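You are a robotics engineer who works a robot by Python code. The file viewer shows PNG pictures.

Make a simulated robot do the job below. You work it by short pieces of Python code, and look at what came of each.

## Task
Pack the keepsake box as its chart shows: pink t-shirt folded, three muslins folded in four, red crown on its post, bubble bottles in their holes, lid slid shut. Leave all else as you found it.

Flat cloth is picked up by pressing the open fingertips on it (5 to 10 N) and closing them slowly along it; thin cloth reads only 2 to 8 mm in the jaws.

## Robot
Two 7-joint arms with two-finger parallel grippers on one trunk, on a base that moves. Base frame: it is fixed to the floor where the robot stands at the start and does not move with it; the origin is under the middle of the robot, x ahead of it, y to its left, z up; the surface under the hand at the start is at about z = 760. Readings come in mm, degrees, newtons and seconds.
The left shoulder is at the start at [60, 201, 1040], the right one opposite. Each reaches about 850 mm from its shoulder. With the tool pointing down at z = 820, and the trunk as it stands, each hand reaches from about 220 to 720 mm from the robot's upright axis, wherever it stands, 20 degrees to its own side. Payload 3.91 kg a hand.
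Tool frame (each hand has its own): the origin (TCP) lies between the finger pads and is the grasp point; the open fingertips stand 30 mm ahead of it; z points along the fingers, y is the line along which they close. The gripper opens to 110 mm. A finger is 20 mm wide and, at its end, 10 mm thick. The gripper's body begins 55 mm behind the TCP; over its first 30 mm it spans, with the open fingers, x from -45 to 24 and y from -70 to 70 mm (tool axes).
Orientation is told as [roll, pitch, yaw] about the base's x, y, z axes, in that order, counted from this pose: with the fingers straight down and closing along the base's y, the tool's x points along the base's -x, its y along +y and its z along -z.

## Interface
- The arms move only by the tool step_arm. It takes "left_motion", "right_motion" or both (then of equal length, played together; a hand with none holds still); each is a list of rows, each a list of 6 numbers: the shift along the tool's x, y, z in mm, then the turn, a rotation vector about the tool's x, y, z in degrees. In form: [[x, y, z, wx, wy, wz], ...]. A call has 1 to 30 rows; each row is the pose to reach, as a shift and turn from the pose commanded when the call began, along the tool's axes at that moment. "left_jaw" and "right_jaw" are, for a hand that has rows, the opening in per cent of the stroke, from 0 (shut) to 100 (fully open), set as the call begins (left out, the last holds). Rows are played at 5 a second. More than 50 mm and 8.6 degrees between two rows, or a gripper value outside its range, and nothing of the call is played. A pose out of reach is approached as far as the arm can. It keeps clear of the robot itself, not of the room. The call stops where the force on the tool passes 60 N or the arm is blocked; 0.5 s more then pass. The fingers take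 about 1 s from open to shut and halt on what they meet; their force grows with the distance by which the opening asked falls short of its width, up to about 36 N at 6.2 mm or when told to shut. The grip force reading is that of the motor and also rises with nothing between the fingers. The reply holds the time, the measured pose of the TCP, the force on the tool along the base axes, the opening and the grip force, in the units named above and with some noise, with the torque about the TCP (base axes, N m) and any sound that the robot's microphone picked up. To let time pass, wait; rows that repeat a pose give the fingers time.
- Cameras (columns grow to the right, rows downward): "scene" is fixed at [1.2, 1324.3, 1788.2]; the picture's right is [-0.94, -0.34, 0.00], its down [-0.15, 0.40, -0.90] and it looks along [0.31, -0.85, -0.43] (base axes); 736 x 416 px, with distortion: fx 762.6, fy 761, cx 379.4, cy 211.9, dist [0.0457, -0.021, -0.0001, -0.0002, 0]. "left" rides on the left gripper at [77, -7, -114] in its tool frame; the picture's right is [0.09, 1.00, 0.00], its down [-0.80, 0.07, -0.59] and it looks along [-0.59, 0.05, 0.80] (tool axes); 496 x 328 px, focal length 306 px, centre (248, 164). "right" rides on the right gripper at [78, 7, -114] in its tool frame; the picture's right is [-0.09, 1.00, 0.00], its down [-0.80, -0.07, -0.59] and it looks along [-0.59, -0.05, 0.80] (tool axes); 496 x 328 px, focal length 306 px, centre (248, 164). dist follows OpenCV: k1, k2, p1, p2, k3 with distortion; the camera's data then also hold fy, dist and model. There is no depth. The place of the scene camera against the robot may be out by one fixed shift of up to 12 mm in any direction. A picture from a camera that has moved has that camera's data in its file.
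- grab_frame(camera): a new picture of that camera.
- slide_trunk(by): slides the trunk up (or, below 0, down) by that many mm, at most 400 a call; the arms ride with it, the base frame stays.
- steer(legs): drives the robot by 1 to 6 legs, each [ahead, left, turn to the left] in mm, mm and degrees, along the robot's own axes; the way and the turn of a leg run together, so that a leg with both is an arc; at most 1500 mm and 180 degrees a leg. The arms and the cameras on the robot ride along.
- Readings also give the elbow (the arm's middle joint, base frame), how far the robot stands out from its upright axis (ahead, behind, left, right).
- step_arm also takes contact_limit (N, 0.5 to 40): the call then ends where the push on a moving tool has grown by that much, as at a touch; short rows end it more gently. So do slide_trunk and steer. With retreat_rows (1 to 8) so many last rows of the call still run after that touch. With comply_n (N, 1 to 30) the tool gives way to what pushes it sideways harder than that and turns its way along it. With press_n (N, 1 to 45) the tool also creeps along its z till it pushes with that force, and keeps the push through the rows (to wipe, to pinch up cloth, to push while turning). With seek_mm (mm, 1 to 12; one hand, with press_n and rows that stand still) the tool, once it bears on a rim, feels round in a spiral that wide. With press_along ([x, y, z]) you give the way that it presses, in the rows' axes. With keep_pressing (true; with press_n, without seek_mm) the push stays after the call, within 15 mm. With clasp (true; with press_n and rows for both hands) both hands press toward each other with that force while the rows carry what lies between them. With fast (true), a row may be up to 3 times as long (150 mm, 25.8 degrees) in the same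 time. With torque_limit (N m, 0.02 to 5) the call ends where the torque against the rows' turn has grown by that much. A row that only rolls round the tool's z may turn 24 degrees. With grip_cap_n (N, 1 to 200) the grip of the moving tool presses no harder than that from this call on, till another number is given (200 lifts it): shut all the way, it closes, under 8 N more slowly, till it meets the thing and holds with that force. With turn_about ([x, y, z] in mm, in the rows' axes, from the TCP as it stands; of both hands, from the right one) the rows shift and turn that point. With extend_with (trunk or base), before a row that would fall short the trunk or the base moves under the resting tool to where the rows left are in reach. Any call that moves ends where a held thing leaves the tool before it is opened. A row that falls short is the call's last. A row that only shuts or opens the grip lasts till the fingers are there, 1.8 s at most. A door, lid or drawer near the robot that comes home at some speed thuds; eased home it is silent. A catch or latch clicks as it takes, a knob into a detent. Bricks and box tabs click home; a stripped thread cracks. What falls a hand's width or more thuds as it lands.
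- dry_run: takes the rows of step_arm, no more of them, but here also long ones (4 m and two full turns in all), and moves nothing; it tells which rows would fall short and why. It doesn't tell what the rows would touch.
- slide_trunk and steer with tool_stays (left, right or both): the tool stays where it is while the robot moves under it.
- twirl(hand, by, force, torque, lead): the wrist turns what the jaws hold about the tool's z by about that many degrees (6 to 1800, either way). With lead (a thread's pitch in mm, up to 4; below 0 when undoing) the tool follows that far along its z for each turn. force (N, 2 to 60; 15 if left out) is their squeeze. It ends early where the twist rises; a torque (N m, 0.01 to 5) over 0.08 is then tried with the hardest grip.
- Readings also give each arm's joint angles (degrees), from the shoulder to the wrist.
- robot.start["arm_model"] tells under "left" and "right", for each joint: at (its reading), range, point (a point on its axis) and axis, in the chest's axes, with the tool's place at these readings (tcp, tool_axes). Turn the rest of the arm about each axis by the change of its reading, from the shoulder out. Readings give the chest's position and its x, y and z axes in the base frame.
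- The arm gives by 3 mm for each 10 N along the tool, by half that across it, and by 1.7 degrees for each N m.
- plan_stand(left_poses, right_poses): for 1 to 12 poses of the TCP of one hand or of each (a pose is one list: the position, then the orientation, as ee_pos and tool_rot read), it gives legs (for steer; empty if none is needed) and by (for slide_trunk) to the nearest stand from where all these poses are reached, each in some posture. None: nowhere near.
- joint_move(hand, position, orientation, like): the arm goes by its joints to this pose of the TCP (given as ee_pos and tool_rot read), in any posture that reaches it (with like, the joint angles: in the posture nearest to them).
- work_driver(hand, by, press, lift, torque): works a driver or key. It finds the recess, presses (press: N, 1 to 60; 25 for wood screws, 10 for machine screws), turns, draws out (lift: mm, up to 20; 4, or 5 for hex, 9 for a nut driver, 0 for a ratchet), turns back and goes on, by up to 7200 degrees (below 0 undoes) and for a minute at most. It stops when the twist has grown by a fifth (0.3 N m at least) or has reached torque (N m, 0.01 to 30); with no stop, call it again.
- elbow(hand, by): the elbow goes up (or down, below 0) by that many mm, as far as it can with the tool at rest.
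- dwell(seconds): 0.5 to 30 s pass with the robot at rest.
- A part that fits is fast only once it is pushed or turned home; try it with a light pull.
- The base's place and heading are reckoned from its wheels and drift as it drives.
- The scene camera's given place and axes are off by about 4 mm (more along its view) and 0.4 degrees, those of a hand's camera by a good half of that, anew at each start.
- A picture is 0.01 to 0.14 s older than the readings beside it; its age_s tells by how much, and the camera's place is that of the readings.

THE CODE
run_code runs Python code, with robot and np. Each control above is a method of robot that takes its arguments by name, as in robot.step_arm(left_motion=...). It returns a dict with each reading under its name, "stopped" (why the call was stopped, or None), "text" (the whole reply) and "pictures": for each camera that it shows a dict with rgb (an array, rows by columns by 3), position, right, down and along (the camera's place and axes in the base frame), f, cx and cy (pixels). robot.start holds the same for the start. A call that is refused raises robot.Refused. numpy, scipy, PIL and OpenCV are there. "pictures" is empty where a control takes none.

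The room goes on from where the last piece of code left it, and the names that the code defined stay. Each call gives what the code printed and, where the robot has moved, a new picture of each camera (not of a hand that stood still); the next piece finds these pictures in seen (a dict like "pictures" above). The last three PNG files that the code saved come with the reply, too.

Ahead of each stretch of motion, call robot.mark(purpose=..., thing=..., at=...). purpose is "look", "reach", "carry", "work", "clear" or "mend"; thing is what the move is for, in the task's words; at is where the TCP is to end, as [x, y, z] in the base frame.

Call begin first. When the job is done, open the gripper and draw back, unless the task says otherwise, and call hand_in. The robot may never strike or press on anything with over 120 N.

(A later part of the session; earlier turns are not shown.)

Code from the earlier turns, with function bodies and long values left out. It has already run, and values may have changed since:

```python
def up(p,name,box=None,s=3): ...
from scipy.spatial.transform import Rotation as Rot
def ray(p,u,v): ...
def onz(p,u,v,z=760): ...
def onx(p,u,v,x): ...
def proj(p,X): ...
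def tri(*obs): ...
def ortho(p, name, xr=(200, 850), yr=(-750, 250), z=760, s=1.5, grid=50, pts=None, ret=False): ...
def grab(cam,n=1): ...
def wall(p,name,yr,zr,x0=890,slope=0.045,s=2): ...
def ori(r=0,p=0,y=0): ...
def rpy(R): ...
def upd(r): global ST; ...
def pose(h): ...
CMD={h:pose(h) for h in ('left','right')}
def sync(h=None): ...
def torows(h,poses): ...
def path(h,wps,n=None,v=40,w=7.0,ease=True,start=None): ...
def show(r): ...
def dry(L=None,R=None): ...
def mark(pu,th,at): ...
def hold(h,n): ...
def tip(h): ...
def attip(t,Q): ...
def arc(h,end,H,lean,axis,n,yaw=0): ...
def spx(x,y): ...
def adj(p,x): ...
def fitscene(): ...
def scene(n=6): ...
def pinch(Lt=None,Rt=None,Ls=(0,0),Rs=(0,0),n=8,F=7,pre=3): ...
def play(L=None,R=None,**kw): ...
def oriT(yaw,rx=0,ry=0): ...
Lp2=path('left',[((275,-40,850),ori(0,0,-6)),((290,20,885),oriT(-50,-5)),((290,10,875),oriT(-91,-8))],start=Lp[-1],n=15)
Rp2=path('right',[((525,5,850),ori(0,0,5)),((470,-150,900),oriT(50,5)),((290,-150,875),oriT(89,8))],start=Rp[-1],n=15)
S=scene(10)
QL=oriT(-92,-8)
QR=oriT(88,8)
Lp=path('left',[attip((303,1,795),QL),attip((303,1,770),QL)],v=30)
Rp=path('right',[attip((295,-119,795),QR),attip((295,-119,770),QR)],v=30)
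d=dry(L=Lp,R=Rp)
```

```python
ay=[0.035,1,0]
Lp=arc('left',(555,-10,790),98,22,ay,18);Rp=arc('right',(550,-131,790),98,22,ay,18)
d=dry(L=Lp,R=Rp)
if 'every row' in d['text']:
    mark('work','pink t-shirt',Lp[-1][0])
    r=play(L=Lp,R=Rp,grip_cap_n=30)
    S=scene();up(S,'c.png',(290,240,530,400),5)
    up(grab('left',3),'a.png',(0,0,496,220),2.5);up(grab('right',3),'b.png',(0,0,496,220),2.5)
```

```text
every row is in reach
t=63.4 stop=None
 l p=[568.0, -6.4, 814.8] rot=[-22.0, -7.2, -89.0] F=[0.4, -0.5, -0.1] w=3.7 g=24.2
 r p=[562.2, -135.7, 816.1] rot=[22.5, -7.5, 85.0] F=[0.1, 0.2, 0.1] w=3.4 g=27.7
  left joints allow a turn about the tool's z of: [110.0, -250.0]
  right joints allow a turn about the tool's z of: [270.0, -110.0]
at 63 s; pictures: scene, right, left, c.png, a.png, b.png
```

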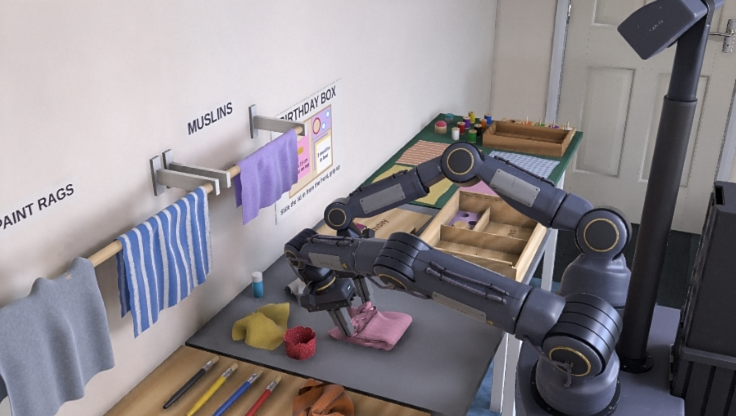

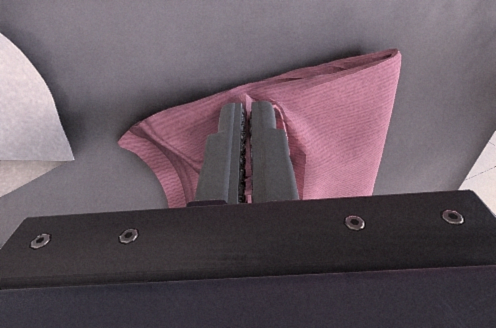

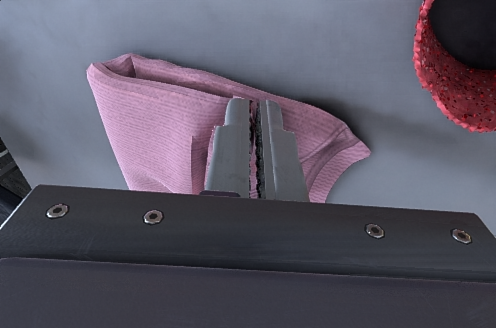

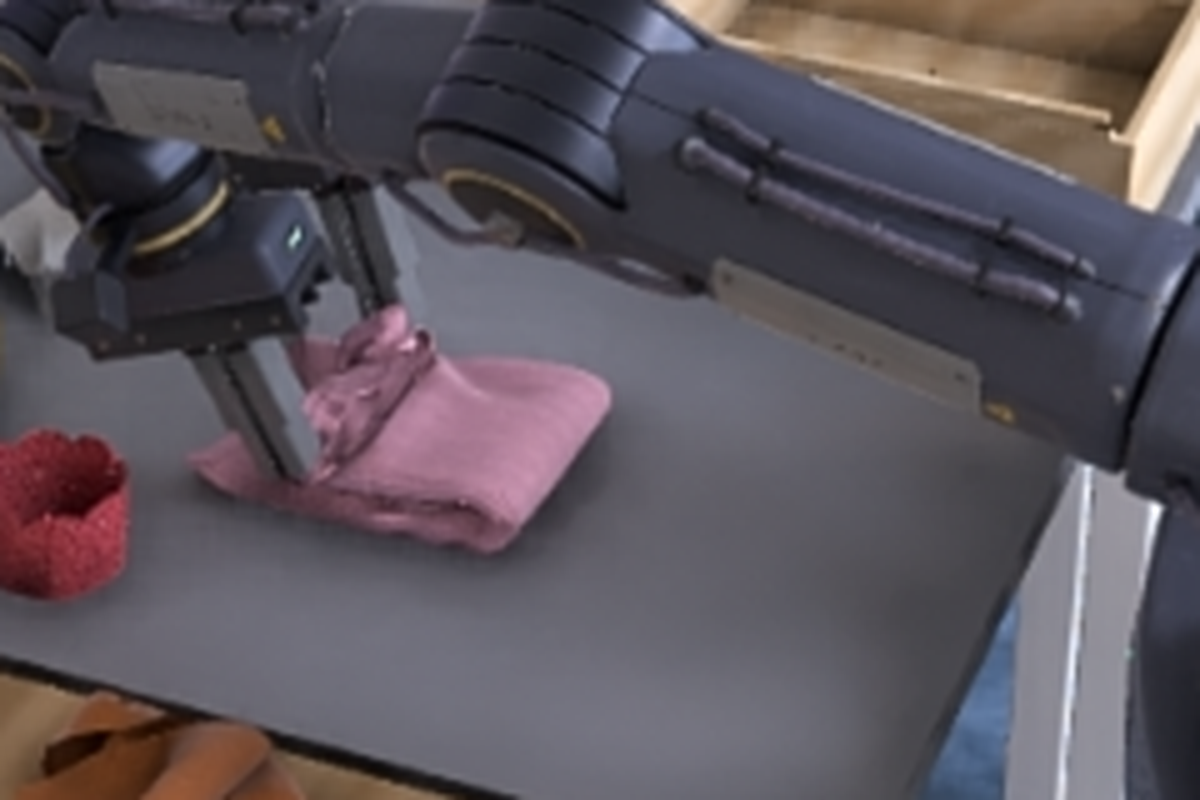

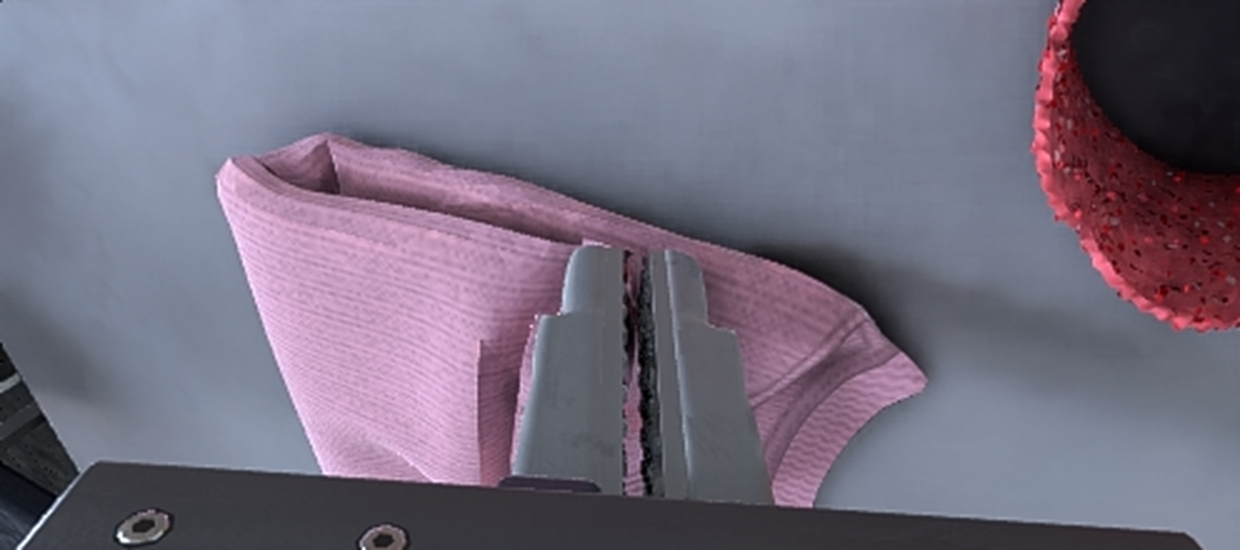

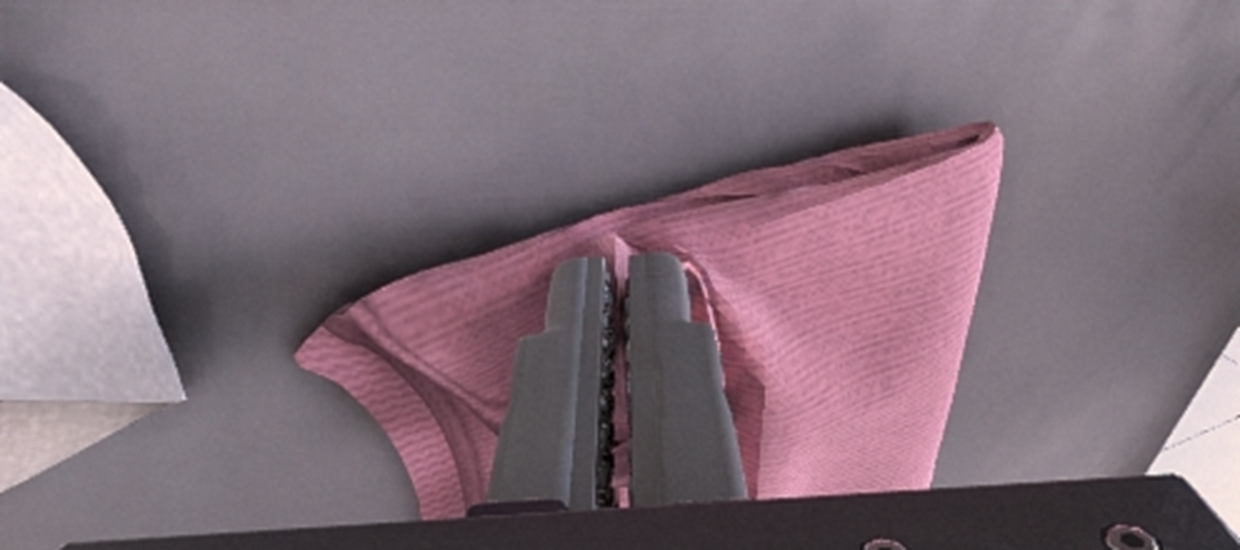

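```python
Lg=grab('left',3);Rg=grab('right',3)
ortho(Lg,'a.png',(400,660),(-200,60),z=770,s=3,grid=20);ortho(Rg,'b.png',(400,660),(-200,60),z=770,s=3,grid=20);ortho(S,'c.png',(400,660),(-200,60),z=770,s=3,grid=20)
```

```text
at 63 s; pictures: a.png, b.png, c.png
```

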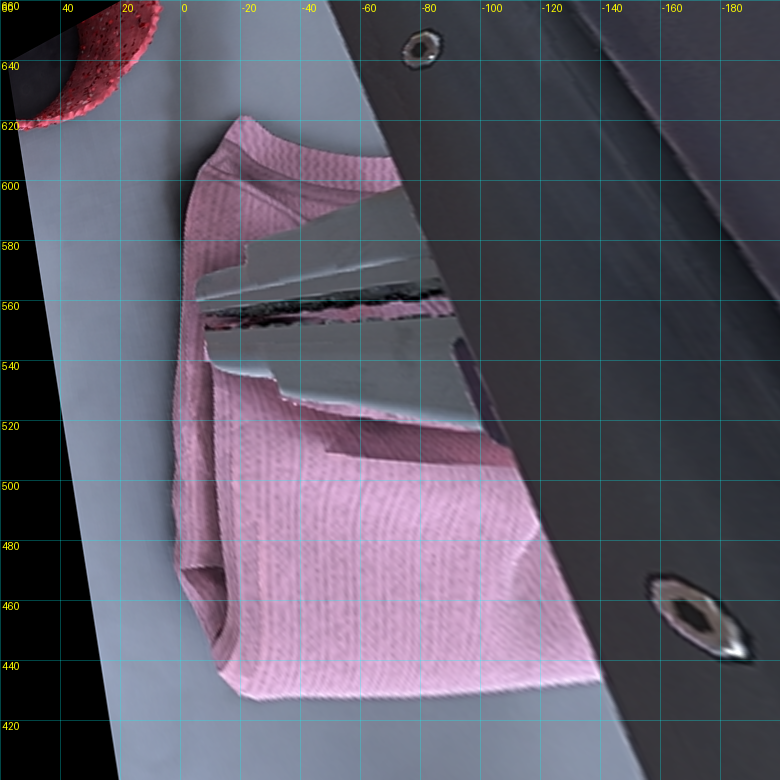

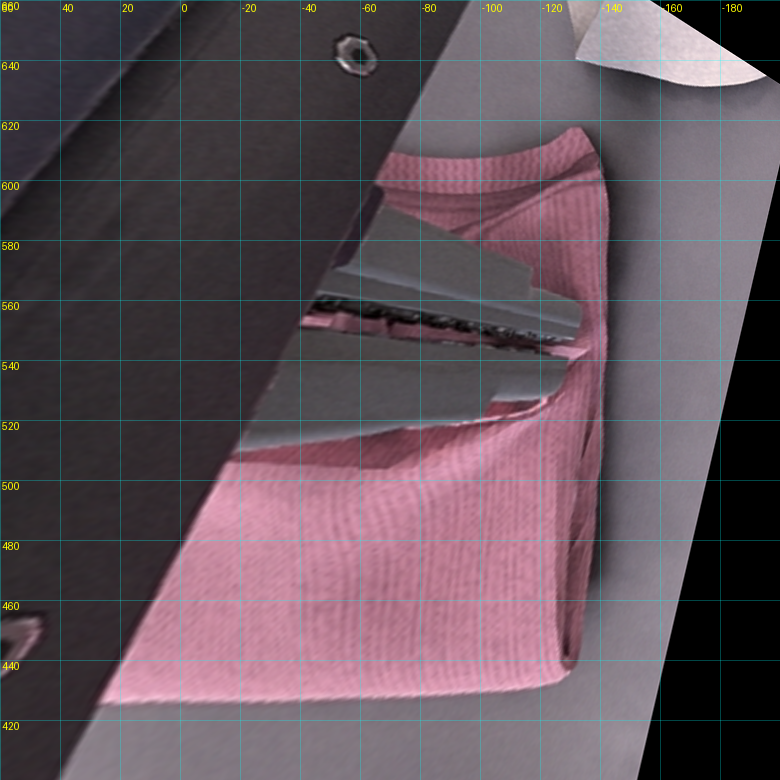

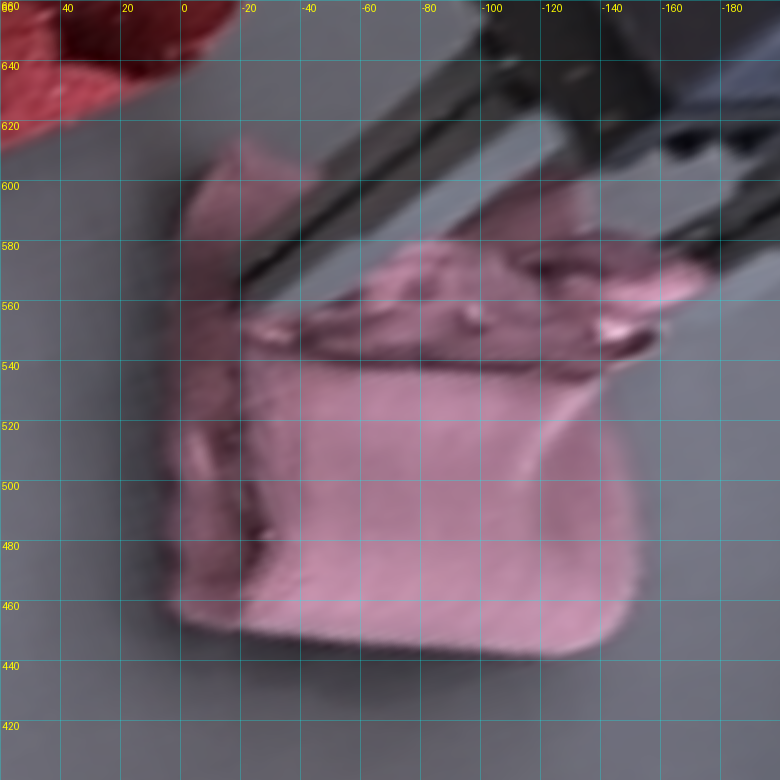

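```python
QL=oriT(-92,-8);QR=oriT(88,8)
Lp=path('left',[attip((570,-12,786),oriT(-92,-8,14)),attip((606,-14,782),oriT(-92,-8,4))],n=6,ease=False)
Rp=path('right',[attip((565,-131,786),oriT(88,8,14)),attip((601,-132,782),oriT(88,8,4))],n=6,ease=False)
Lp+=path('left',[((605,0,860),QL),((520,110,920),oriT(-80,-4))],start=Lp[-1],n=7)
Rp+=path('right',[((600,-140,860),QR),((500,-150,920),oriT(88,0))],start=Rp[-1],n=7)
d=dry(L=Lp,R=Rp)
if 'every row' in d['text']:
    mark('clear','pink t-shirt',Rp[-1][0])
    r=play(L=Lp,R=Rp,lj=20,rj=20)
    S=scene();up(S,'c.png',(290,240,530,400),5)
    up(grab('left',3),'a.png',(0,0,496,220),2.5);up(grab('right',3),'b.png',(0,0,496,220),2.5)
```

```text
every row is in reach
t=67.1 stop=None
 l p=[519.4, 108.8, 920.6] rot=[-0.5, -3.8, -79.9] F=[0.2, -0.7, 0.5] w=21.8 g=0.1
 r p=[500.6, -148.7, 917.8] rot=[-0.1, 0.2, 88.1] F=[0.2, -0.1, -0.1] w=22.4 g=0.1
  left joints allow a turn about the tool's z of: [140.0, -280.0]
  right joints allow a turn about the tool's z of: [300.0, -130.0]
at 67 s; pictures: scene, right, left, c.png, a.png, b.png
```

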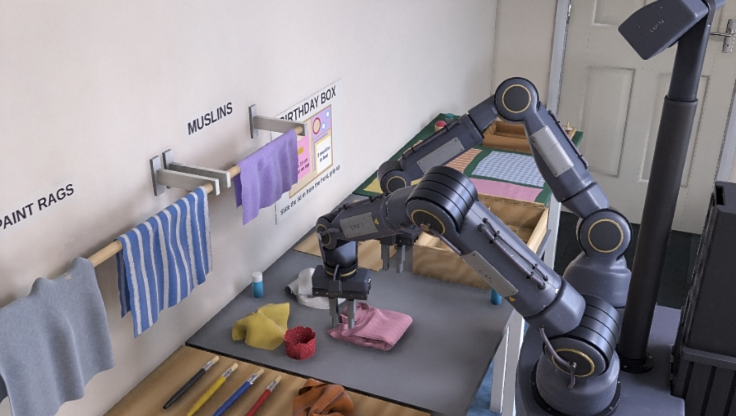

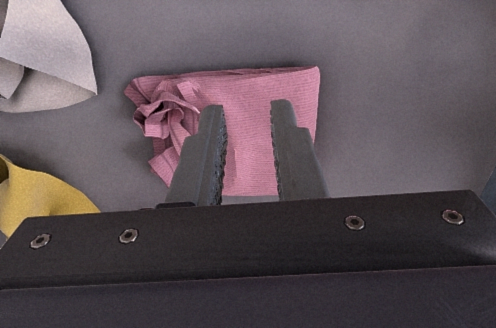

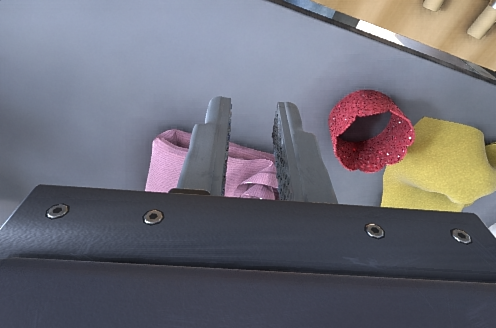

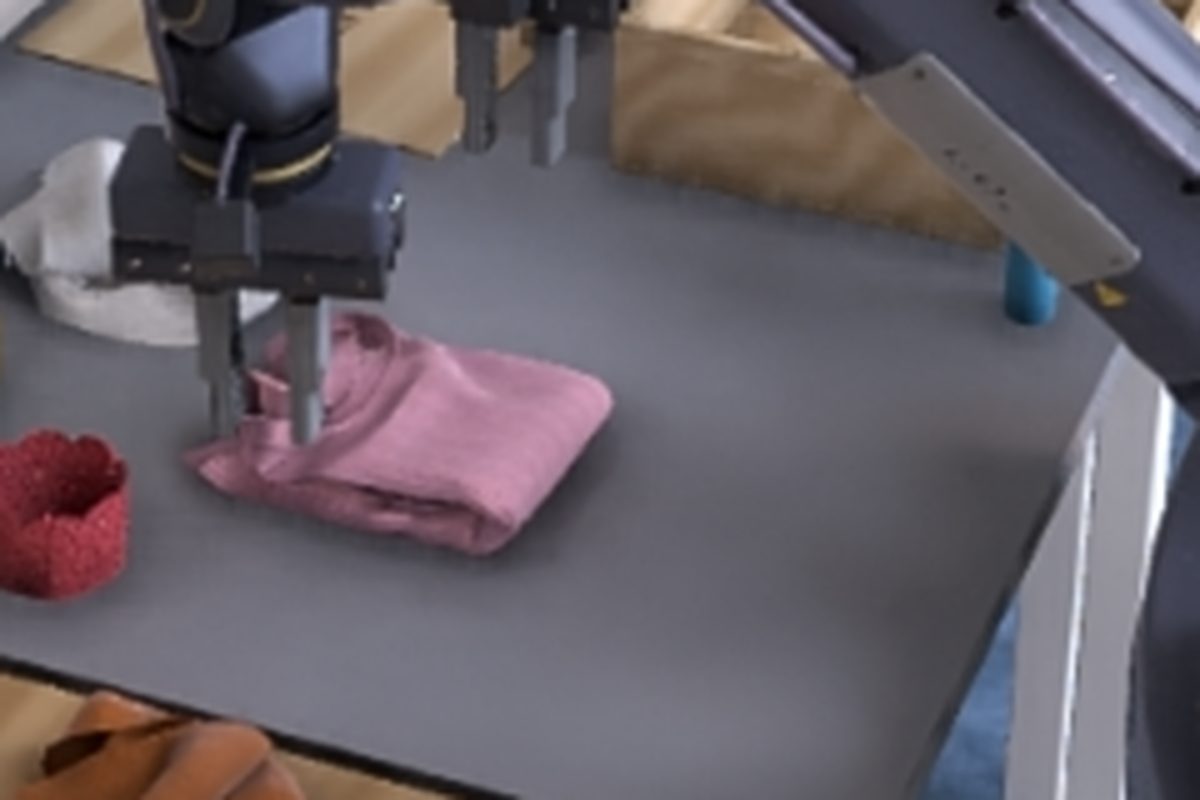

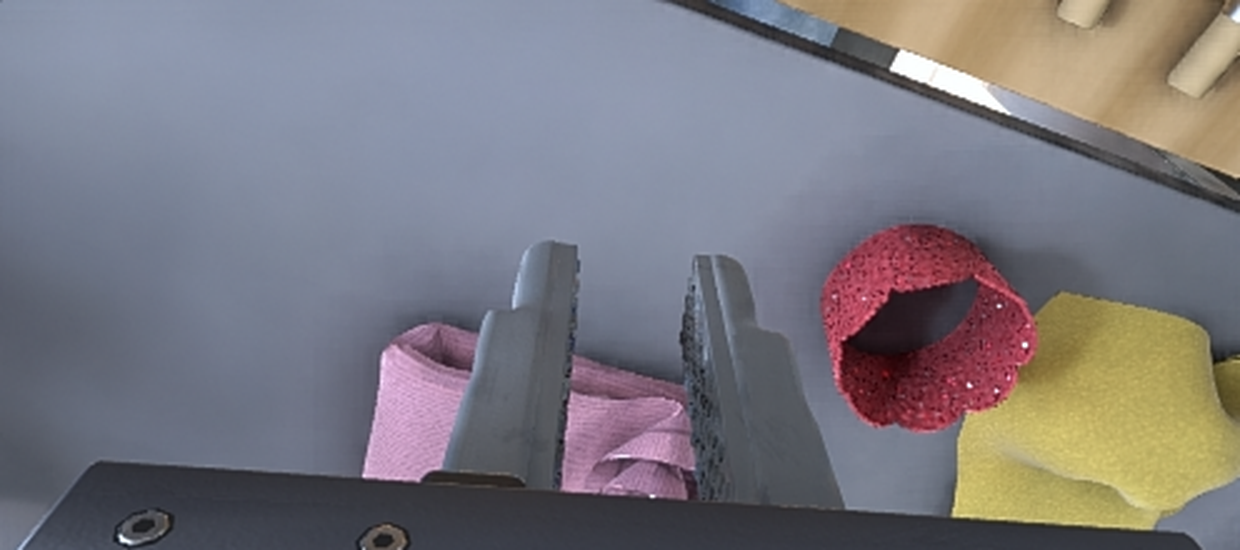

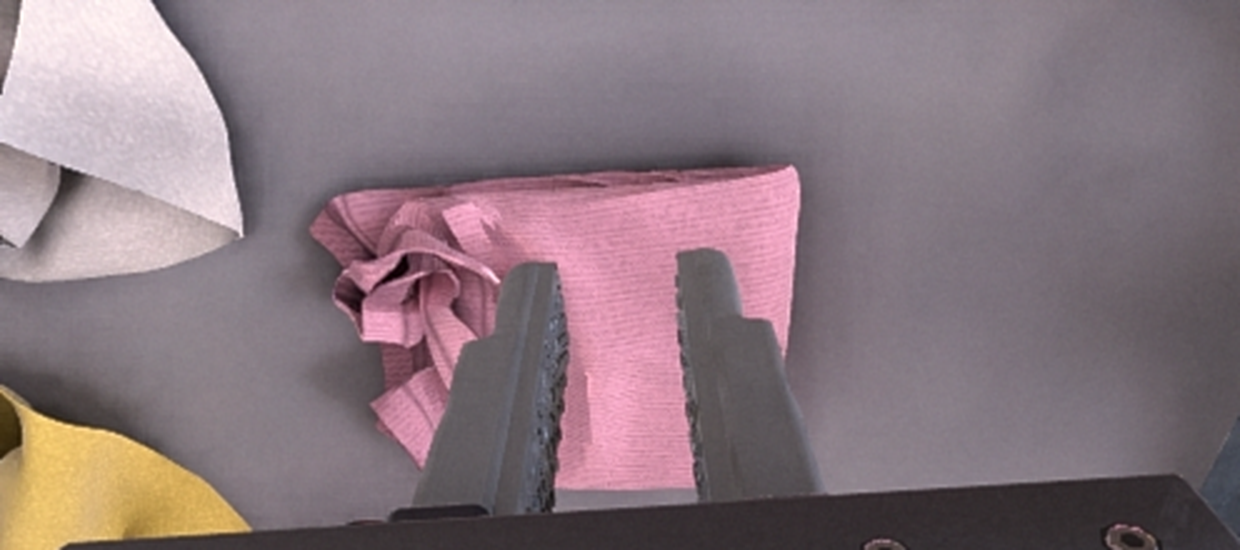

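```python
Rg=grab('right',5);S=scene(12)
up(Rg,'a.png',(110,50,260,200),7);up(S,'b.png',(320,292,420,356),12);ortho(Rg,'c.png',(400,660),(-200,60),z=790,s=3,grid=20)
```

```text
at 67 s; pictures: a.png, b.png, c.png
```

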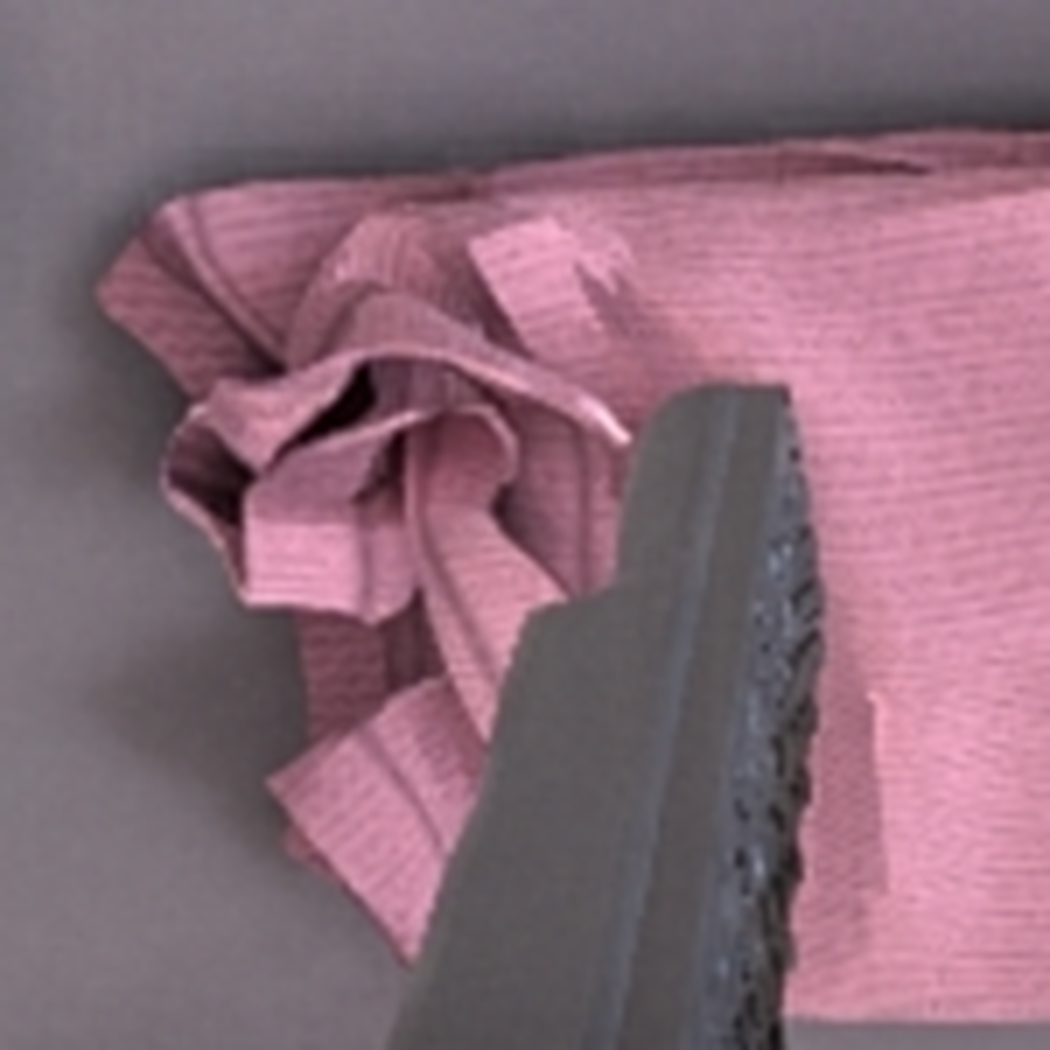

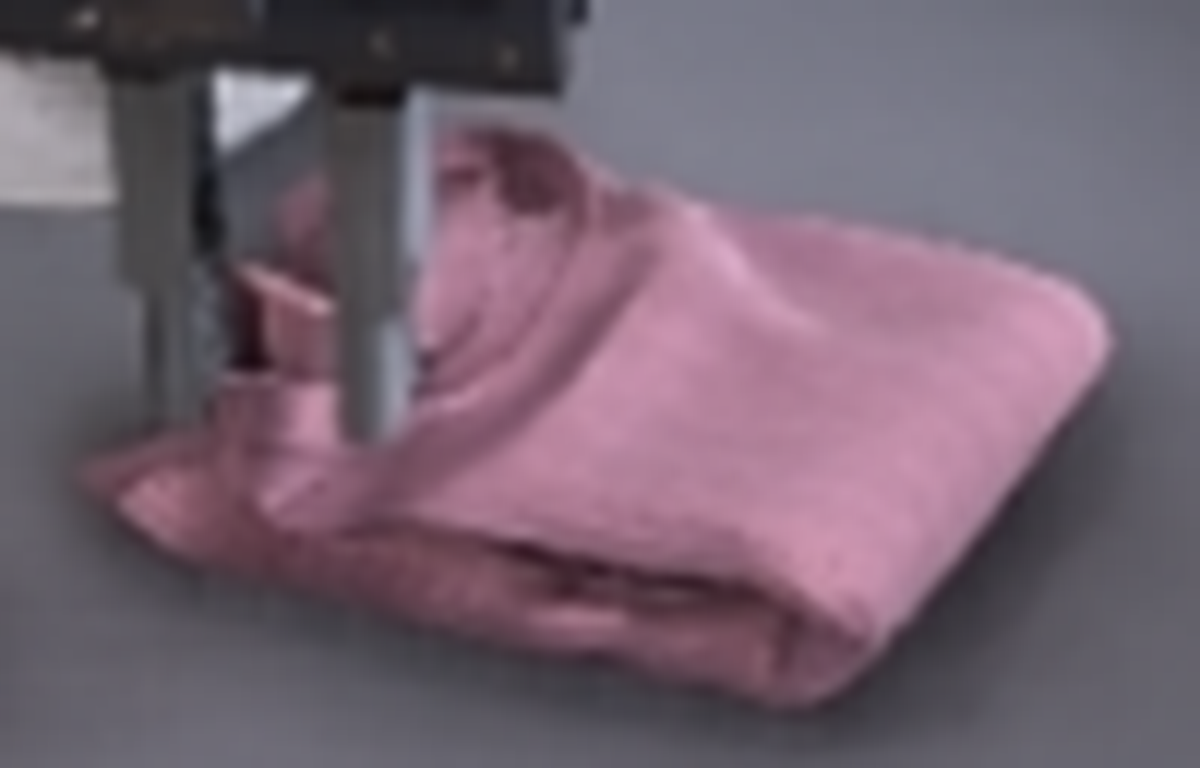

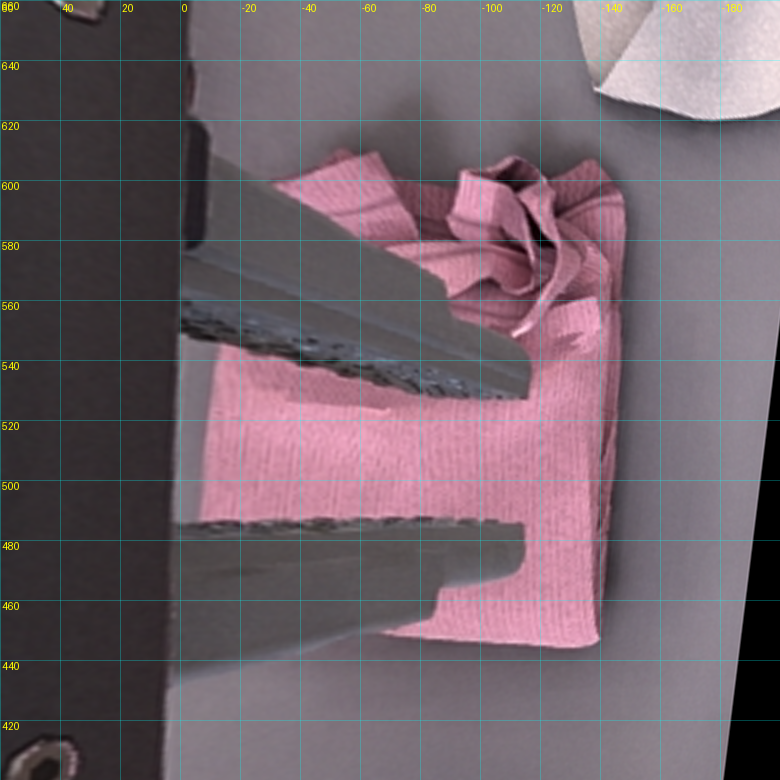

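```python
QR=oriT(88,0,-9)
Rp=path('right',[attip((456,-70,830),QR),attip((455,-70,772),QR)],v=28)
d=dry(R=Rp)
mark('reach','pink t-shirt',Rp[-1][0])
r=play(R=Rp,rj=38)
up(grab('right',3),'a.png',(60,0,440,220),3)
mark('work','pink t-shirt',Rp[-1][0]+[14,0,-5])
r=play(R=hold('right',5),press_n=6)
up(grab('right',3),'b.png',(60,0,440,220),3)
up(scene(),'c.png',(320,280,440,360),8)
```

```text
every row is in reach
t=68.9 stop=None
 l p=[519.4, 109.0, 920.6] rot=[-0.5, -3.8, -79.9] F=[0.1, -0.4, 0.1] w=21.8 g=0.0
 r p=[450.2, -70.9, 801.5] rot=[-9.4, -0.1, 88.0] F=[0.2, 0.2, 0.5] w=42.2 g=0.2
  right joints allow a turn about the tool's z of: [290.0, -160.0]
t=70.4 stop=None
 l p=[519.3, 109.0, 920.6] rot=[-0.5, -3.8, -79.9] F=[0.3, -0.4, 0.4] w=21.8 g=0.1
 r p=[451.4, -70.4, 797.1] rot=[-9.5, 0.0, 88.1] F=[-0.9, -0.2, 3.9] w=42.2 g=0.1
  left_mean force: [0.27, -0.39, 0.16]
  right_mean force: [-0.12, -0.13, 2.1]
  right joints allow a turn about the tool's z of: [290.0, -160.0]
at 70 s; pictures: scene, right, a.png, b.png, c.png
```

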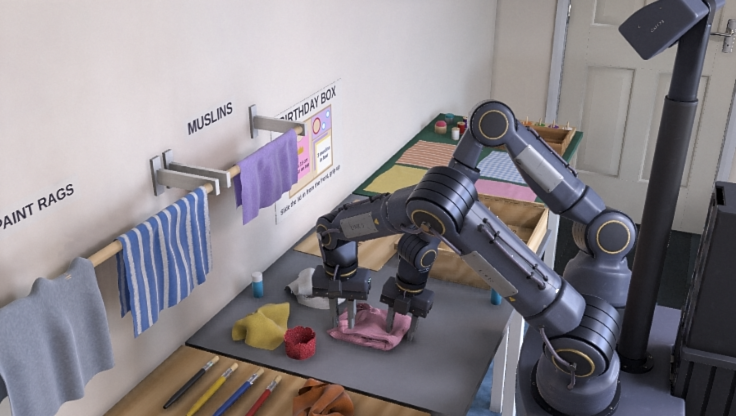

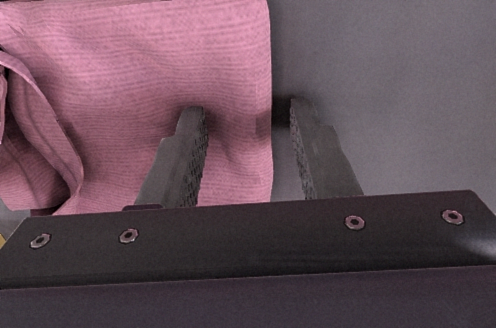

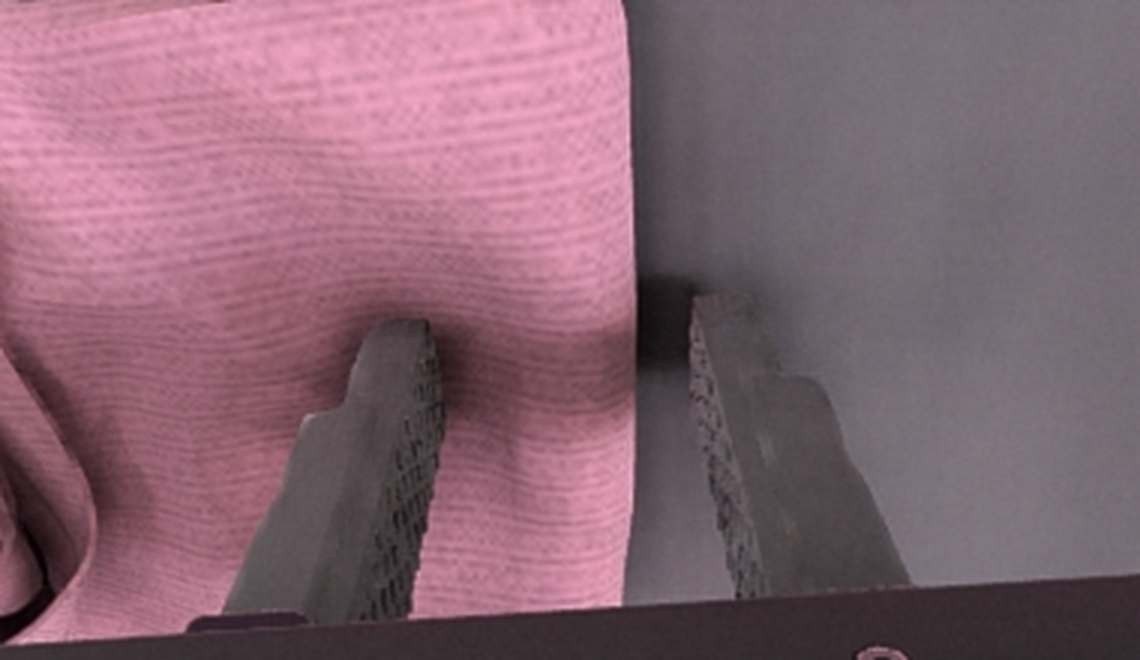

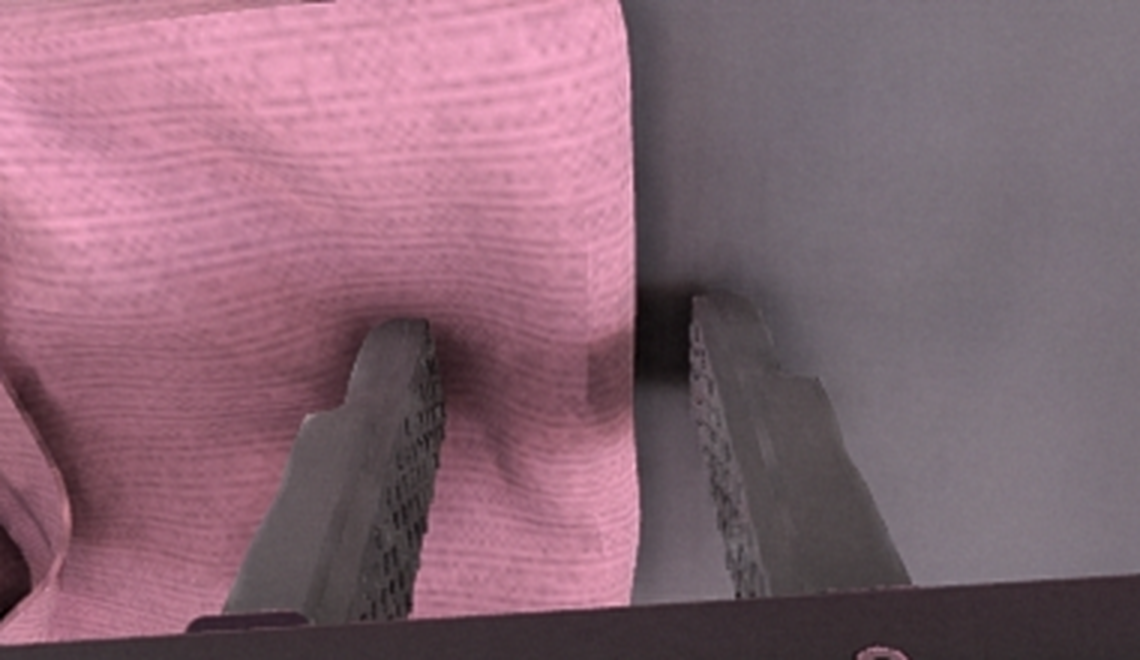

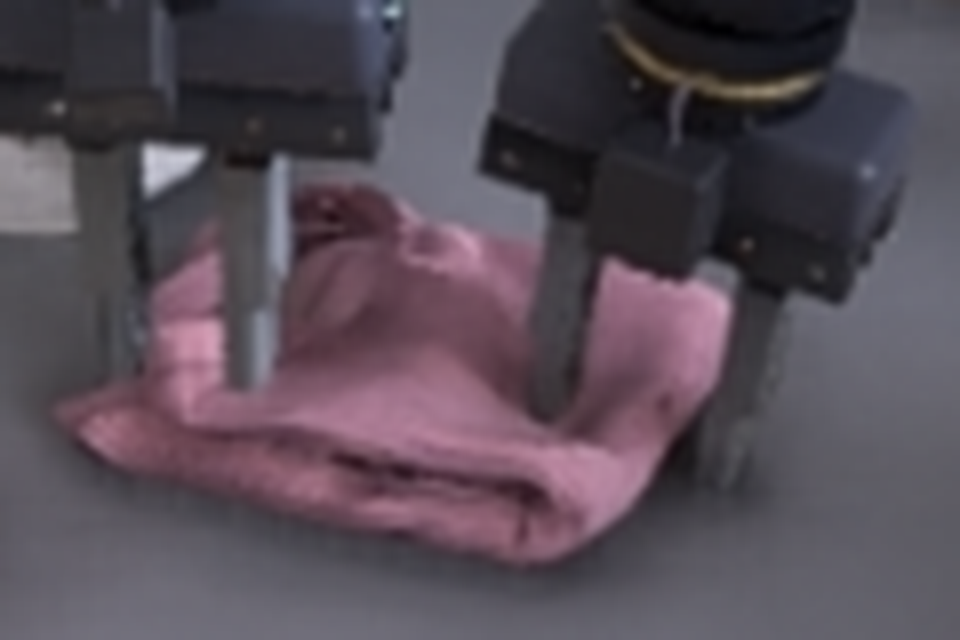

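```python
r=play(R=path('right',[(CMD['right'][0]+[13,-0.5,0],None)],n=12,ease=False),rj=0,press_n=6,grip_cap_n=7)
up(grab('right',3),'b.png',(60,0,440,220),3)
up(scene(),'c.png',(320,280,440,360),8)
```

```text
t=73.3 stop=None
 l p=[519.3, 109.1, 920.6] rot=[-0.5, -3.8, -79.9] F=[0.2, -0.3, 0.3] w=21.8 g=0.1
 r p=[463.9, -70.8, 798.7] rot=[-9.4, 0.1, 88.2] F=[-1.0, 0.9, 6.4] w=14.3 g=4.6
  right joints allow a turn about the tool's z of: [290.0, -160.0]
at 74 s; pictures: scene, right, b.png, c.png
```

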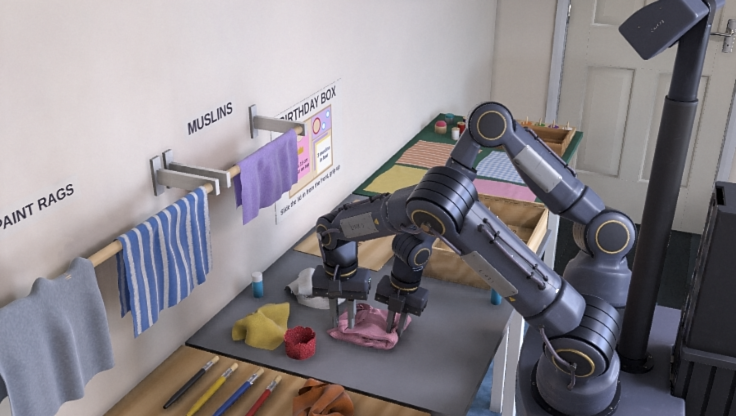

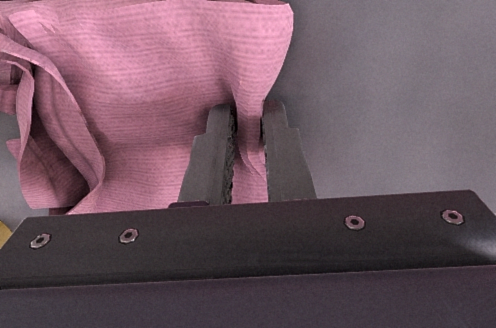

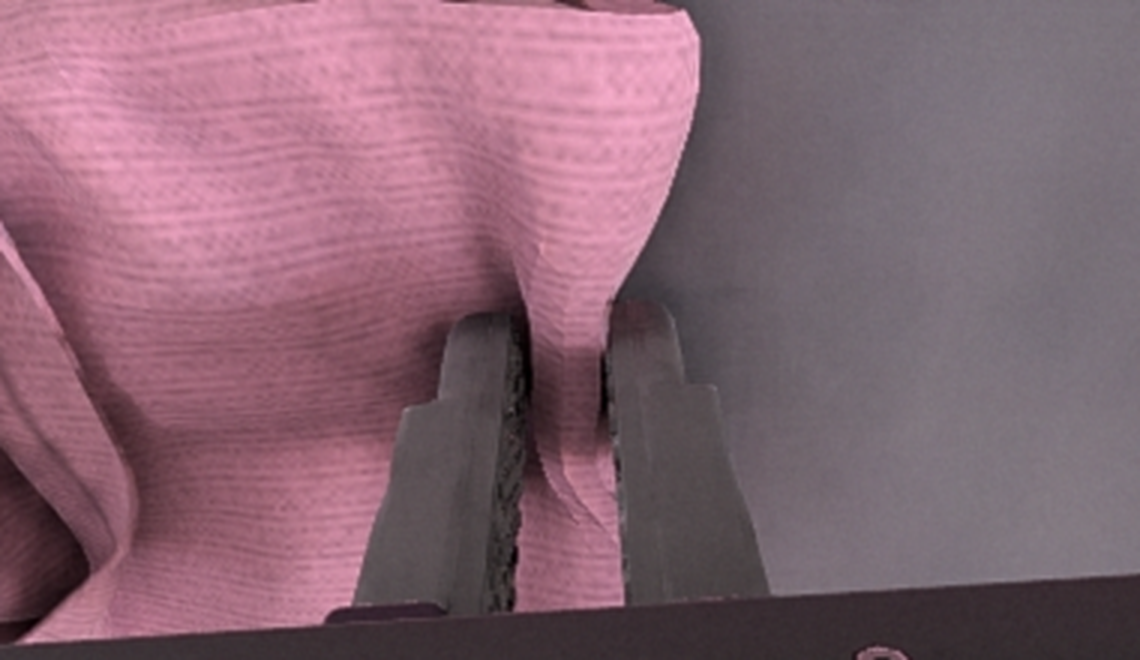

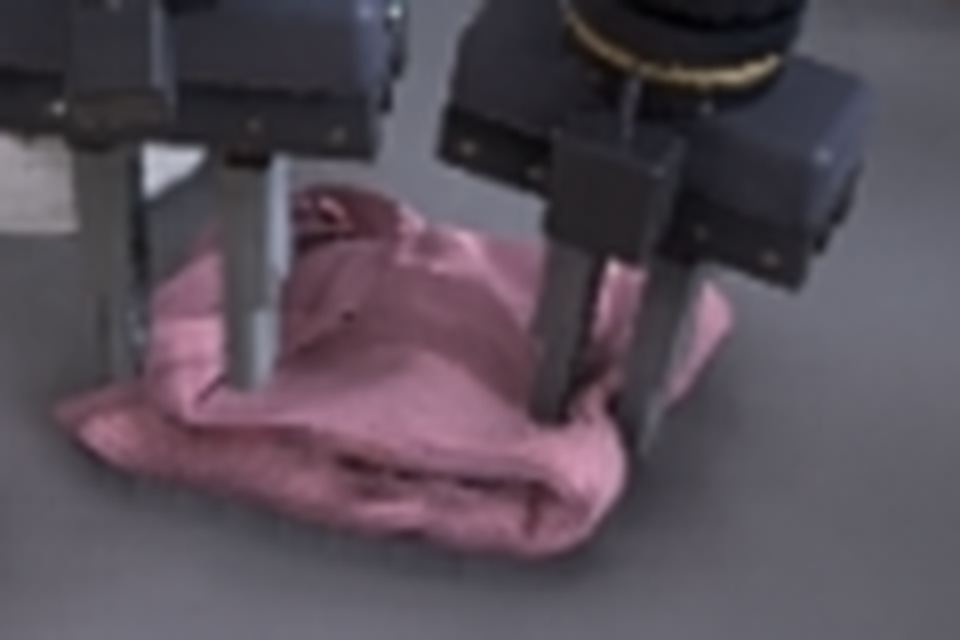

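```python
mark('carry','pink t-shirt',(470,-467,1040))
r=play(R=hold('right',2),rj=0,grip_cap_n=30)
Rp=path('right',[attip((480,-71,830),oriT(88,0,-5)),attip((520,-75,910),oriT(88)),attip((530,-120,975),oriT(75))],v=22)
r=play(R=Rp)
up(grab('right',3),'b.png',(60,0,440,220),3)
up(scene(),'c.png',(300,200,460,360),6)
```

```text
t=74.7 stop=None
 l p=[519.3, 109.1, 920.5] rot=[-0.5, -3.8, -79.9] F=[0.2, -0.3, 0.1] w=21.8 g=0.1
 r p=[464.1, -70.4, 799.7] rot=[-9.3, 0.2, 88.2] F=[-0.7, 1.2, 6.9] w=6.5 g=26.5
  left_mean force: [0.25, -0.36, 0.17]
  right_mean force: [-0.68, 0.76, 6.82]
  right joints allow a turn about the tool's z of: [290.0, -160.0]
t=77.5 stop=None
 l p=[519.4, 108.8, 920.6] rot=[-0.5, -3.8, -79.9] F=[0.3, -0.1, 0.1] w=21.8 g=0.0
 r p=[530.9, -121.5, 1002.7] rot=[0.3, 0.1, 75.0] F=[0.0, 0.1, -0.7] w=5.8 g=32.2
  right joints allow a turn about the tool's z of: [270.0, -140.0]
at 78 s; pictures: scene, right, b.png, c.png
```

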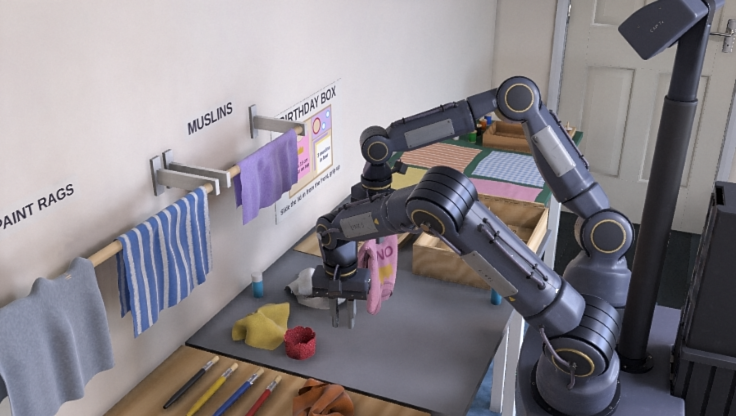

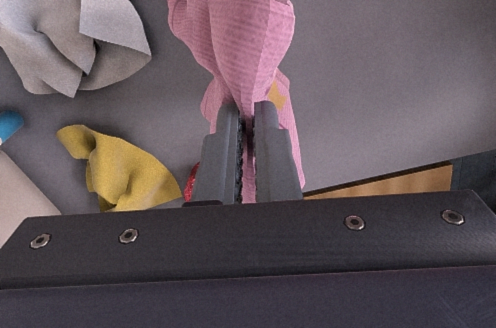

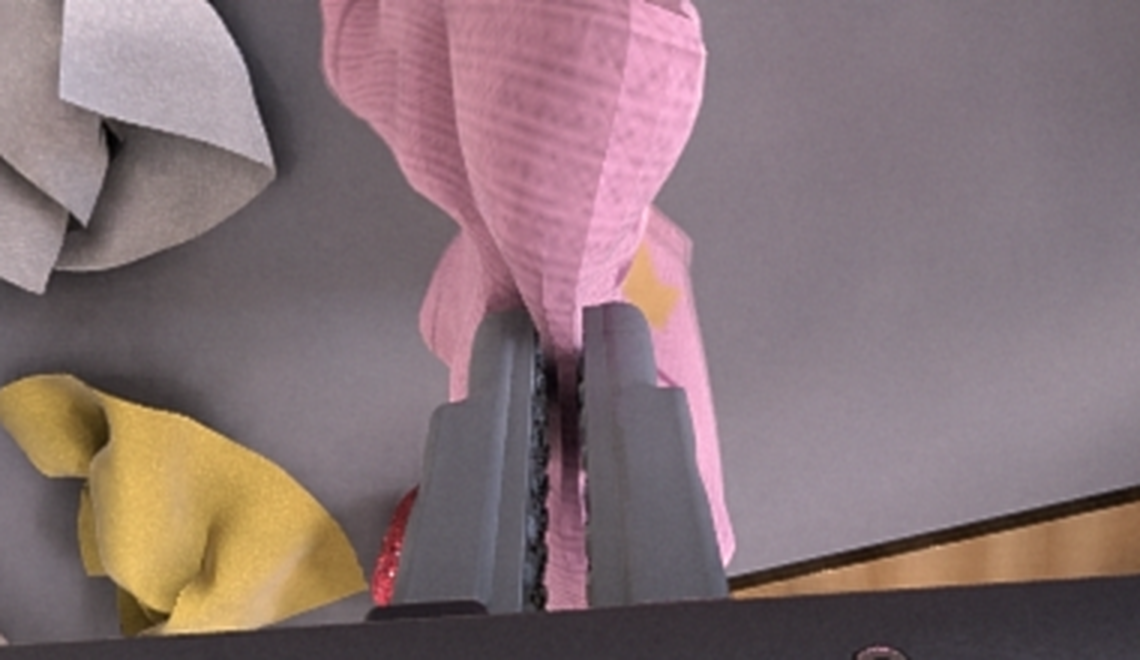

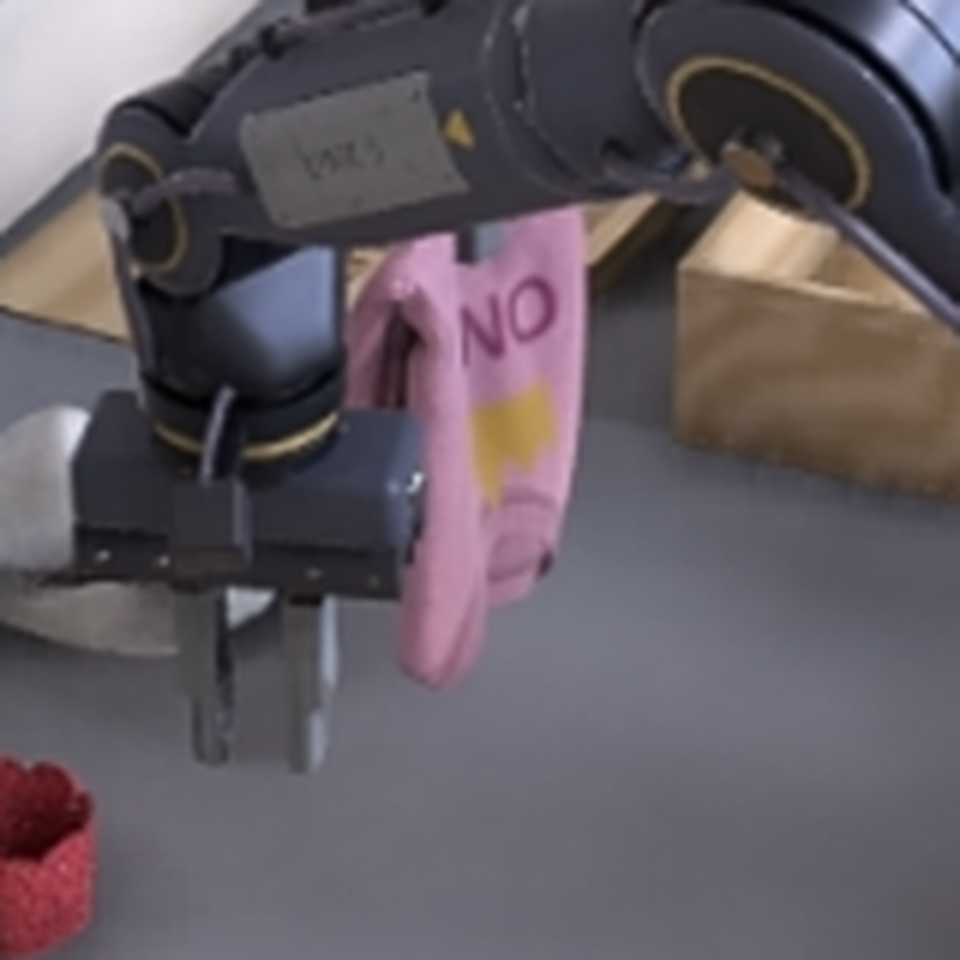

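```python
S=scene()
def ony(p,u,v,y):
    o,d=ray(p,u,v); return o+d*(y-o[1])/d[1]
print(ony(S,300+440/6,200+688/6,-60),ony(S,300+520/6,200+605/6,-170))
Rp=path('right',[attip((510,-250,1040),oriT(10)),attip((455,-466,1040),oriT(-92.6))],w=8.2)
d=dry(R=Rp+[attip((460,-467,915),oriT(-92.6)),attip((320,-461,795),oriT(-92.6,0,-25))])
if 'every row' in d['text']:
    mark('carry','pink t-shirt',Rp[-1][0])
    r=play(R=Rp)
    Rg=grab('right',4);up(Rg,'b.png',(0,0,496,220),3)
    S=scene();up(S,'c.png',(380,140,560,320),6)
```

```text
[513.8 -60.  812.2] [ 519.3 -170.   783.1]
every row is in reach
t=83.1 stop=None
 l p=[519.3, 108.2, 920.7] rot=[-0.5, -3.8, -79.9] F=[0.2, -0.7, 0.2] w=21.8 g=0.1
 r p=[455.3, -465.5, 1068.9] rot=[-0.4, 0.0, -92.6] F=[0.3, 0.4, -0.7] w=5.4 g=30.7
  right joints allow a turn about the tool's z of: [150.0, -250.0]
at 84 s; pictures: scene, right, b.png, c.png
```

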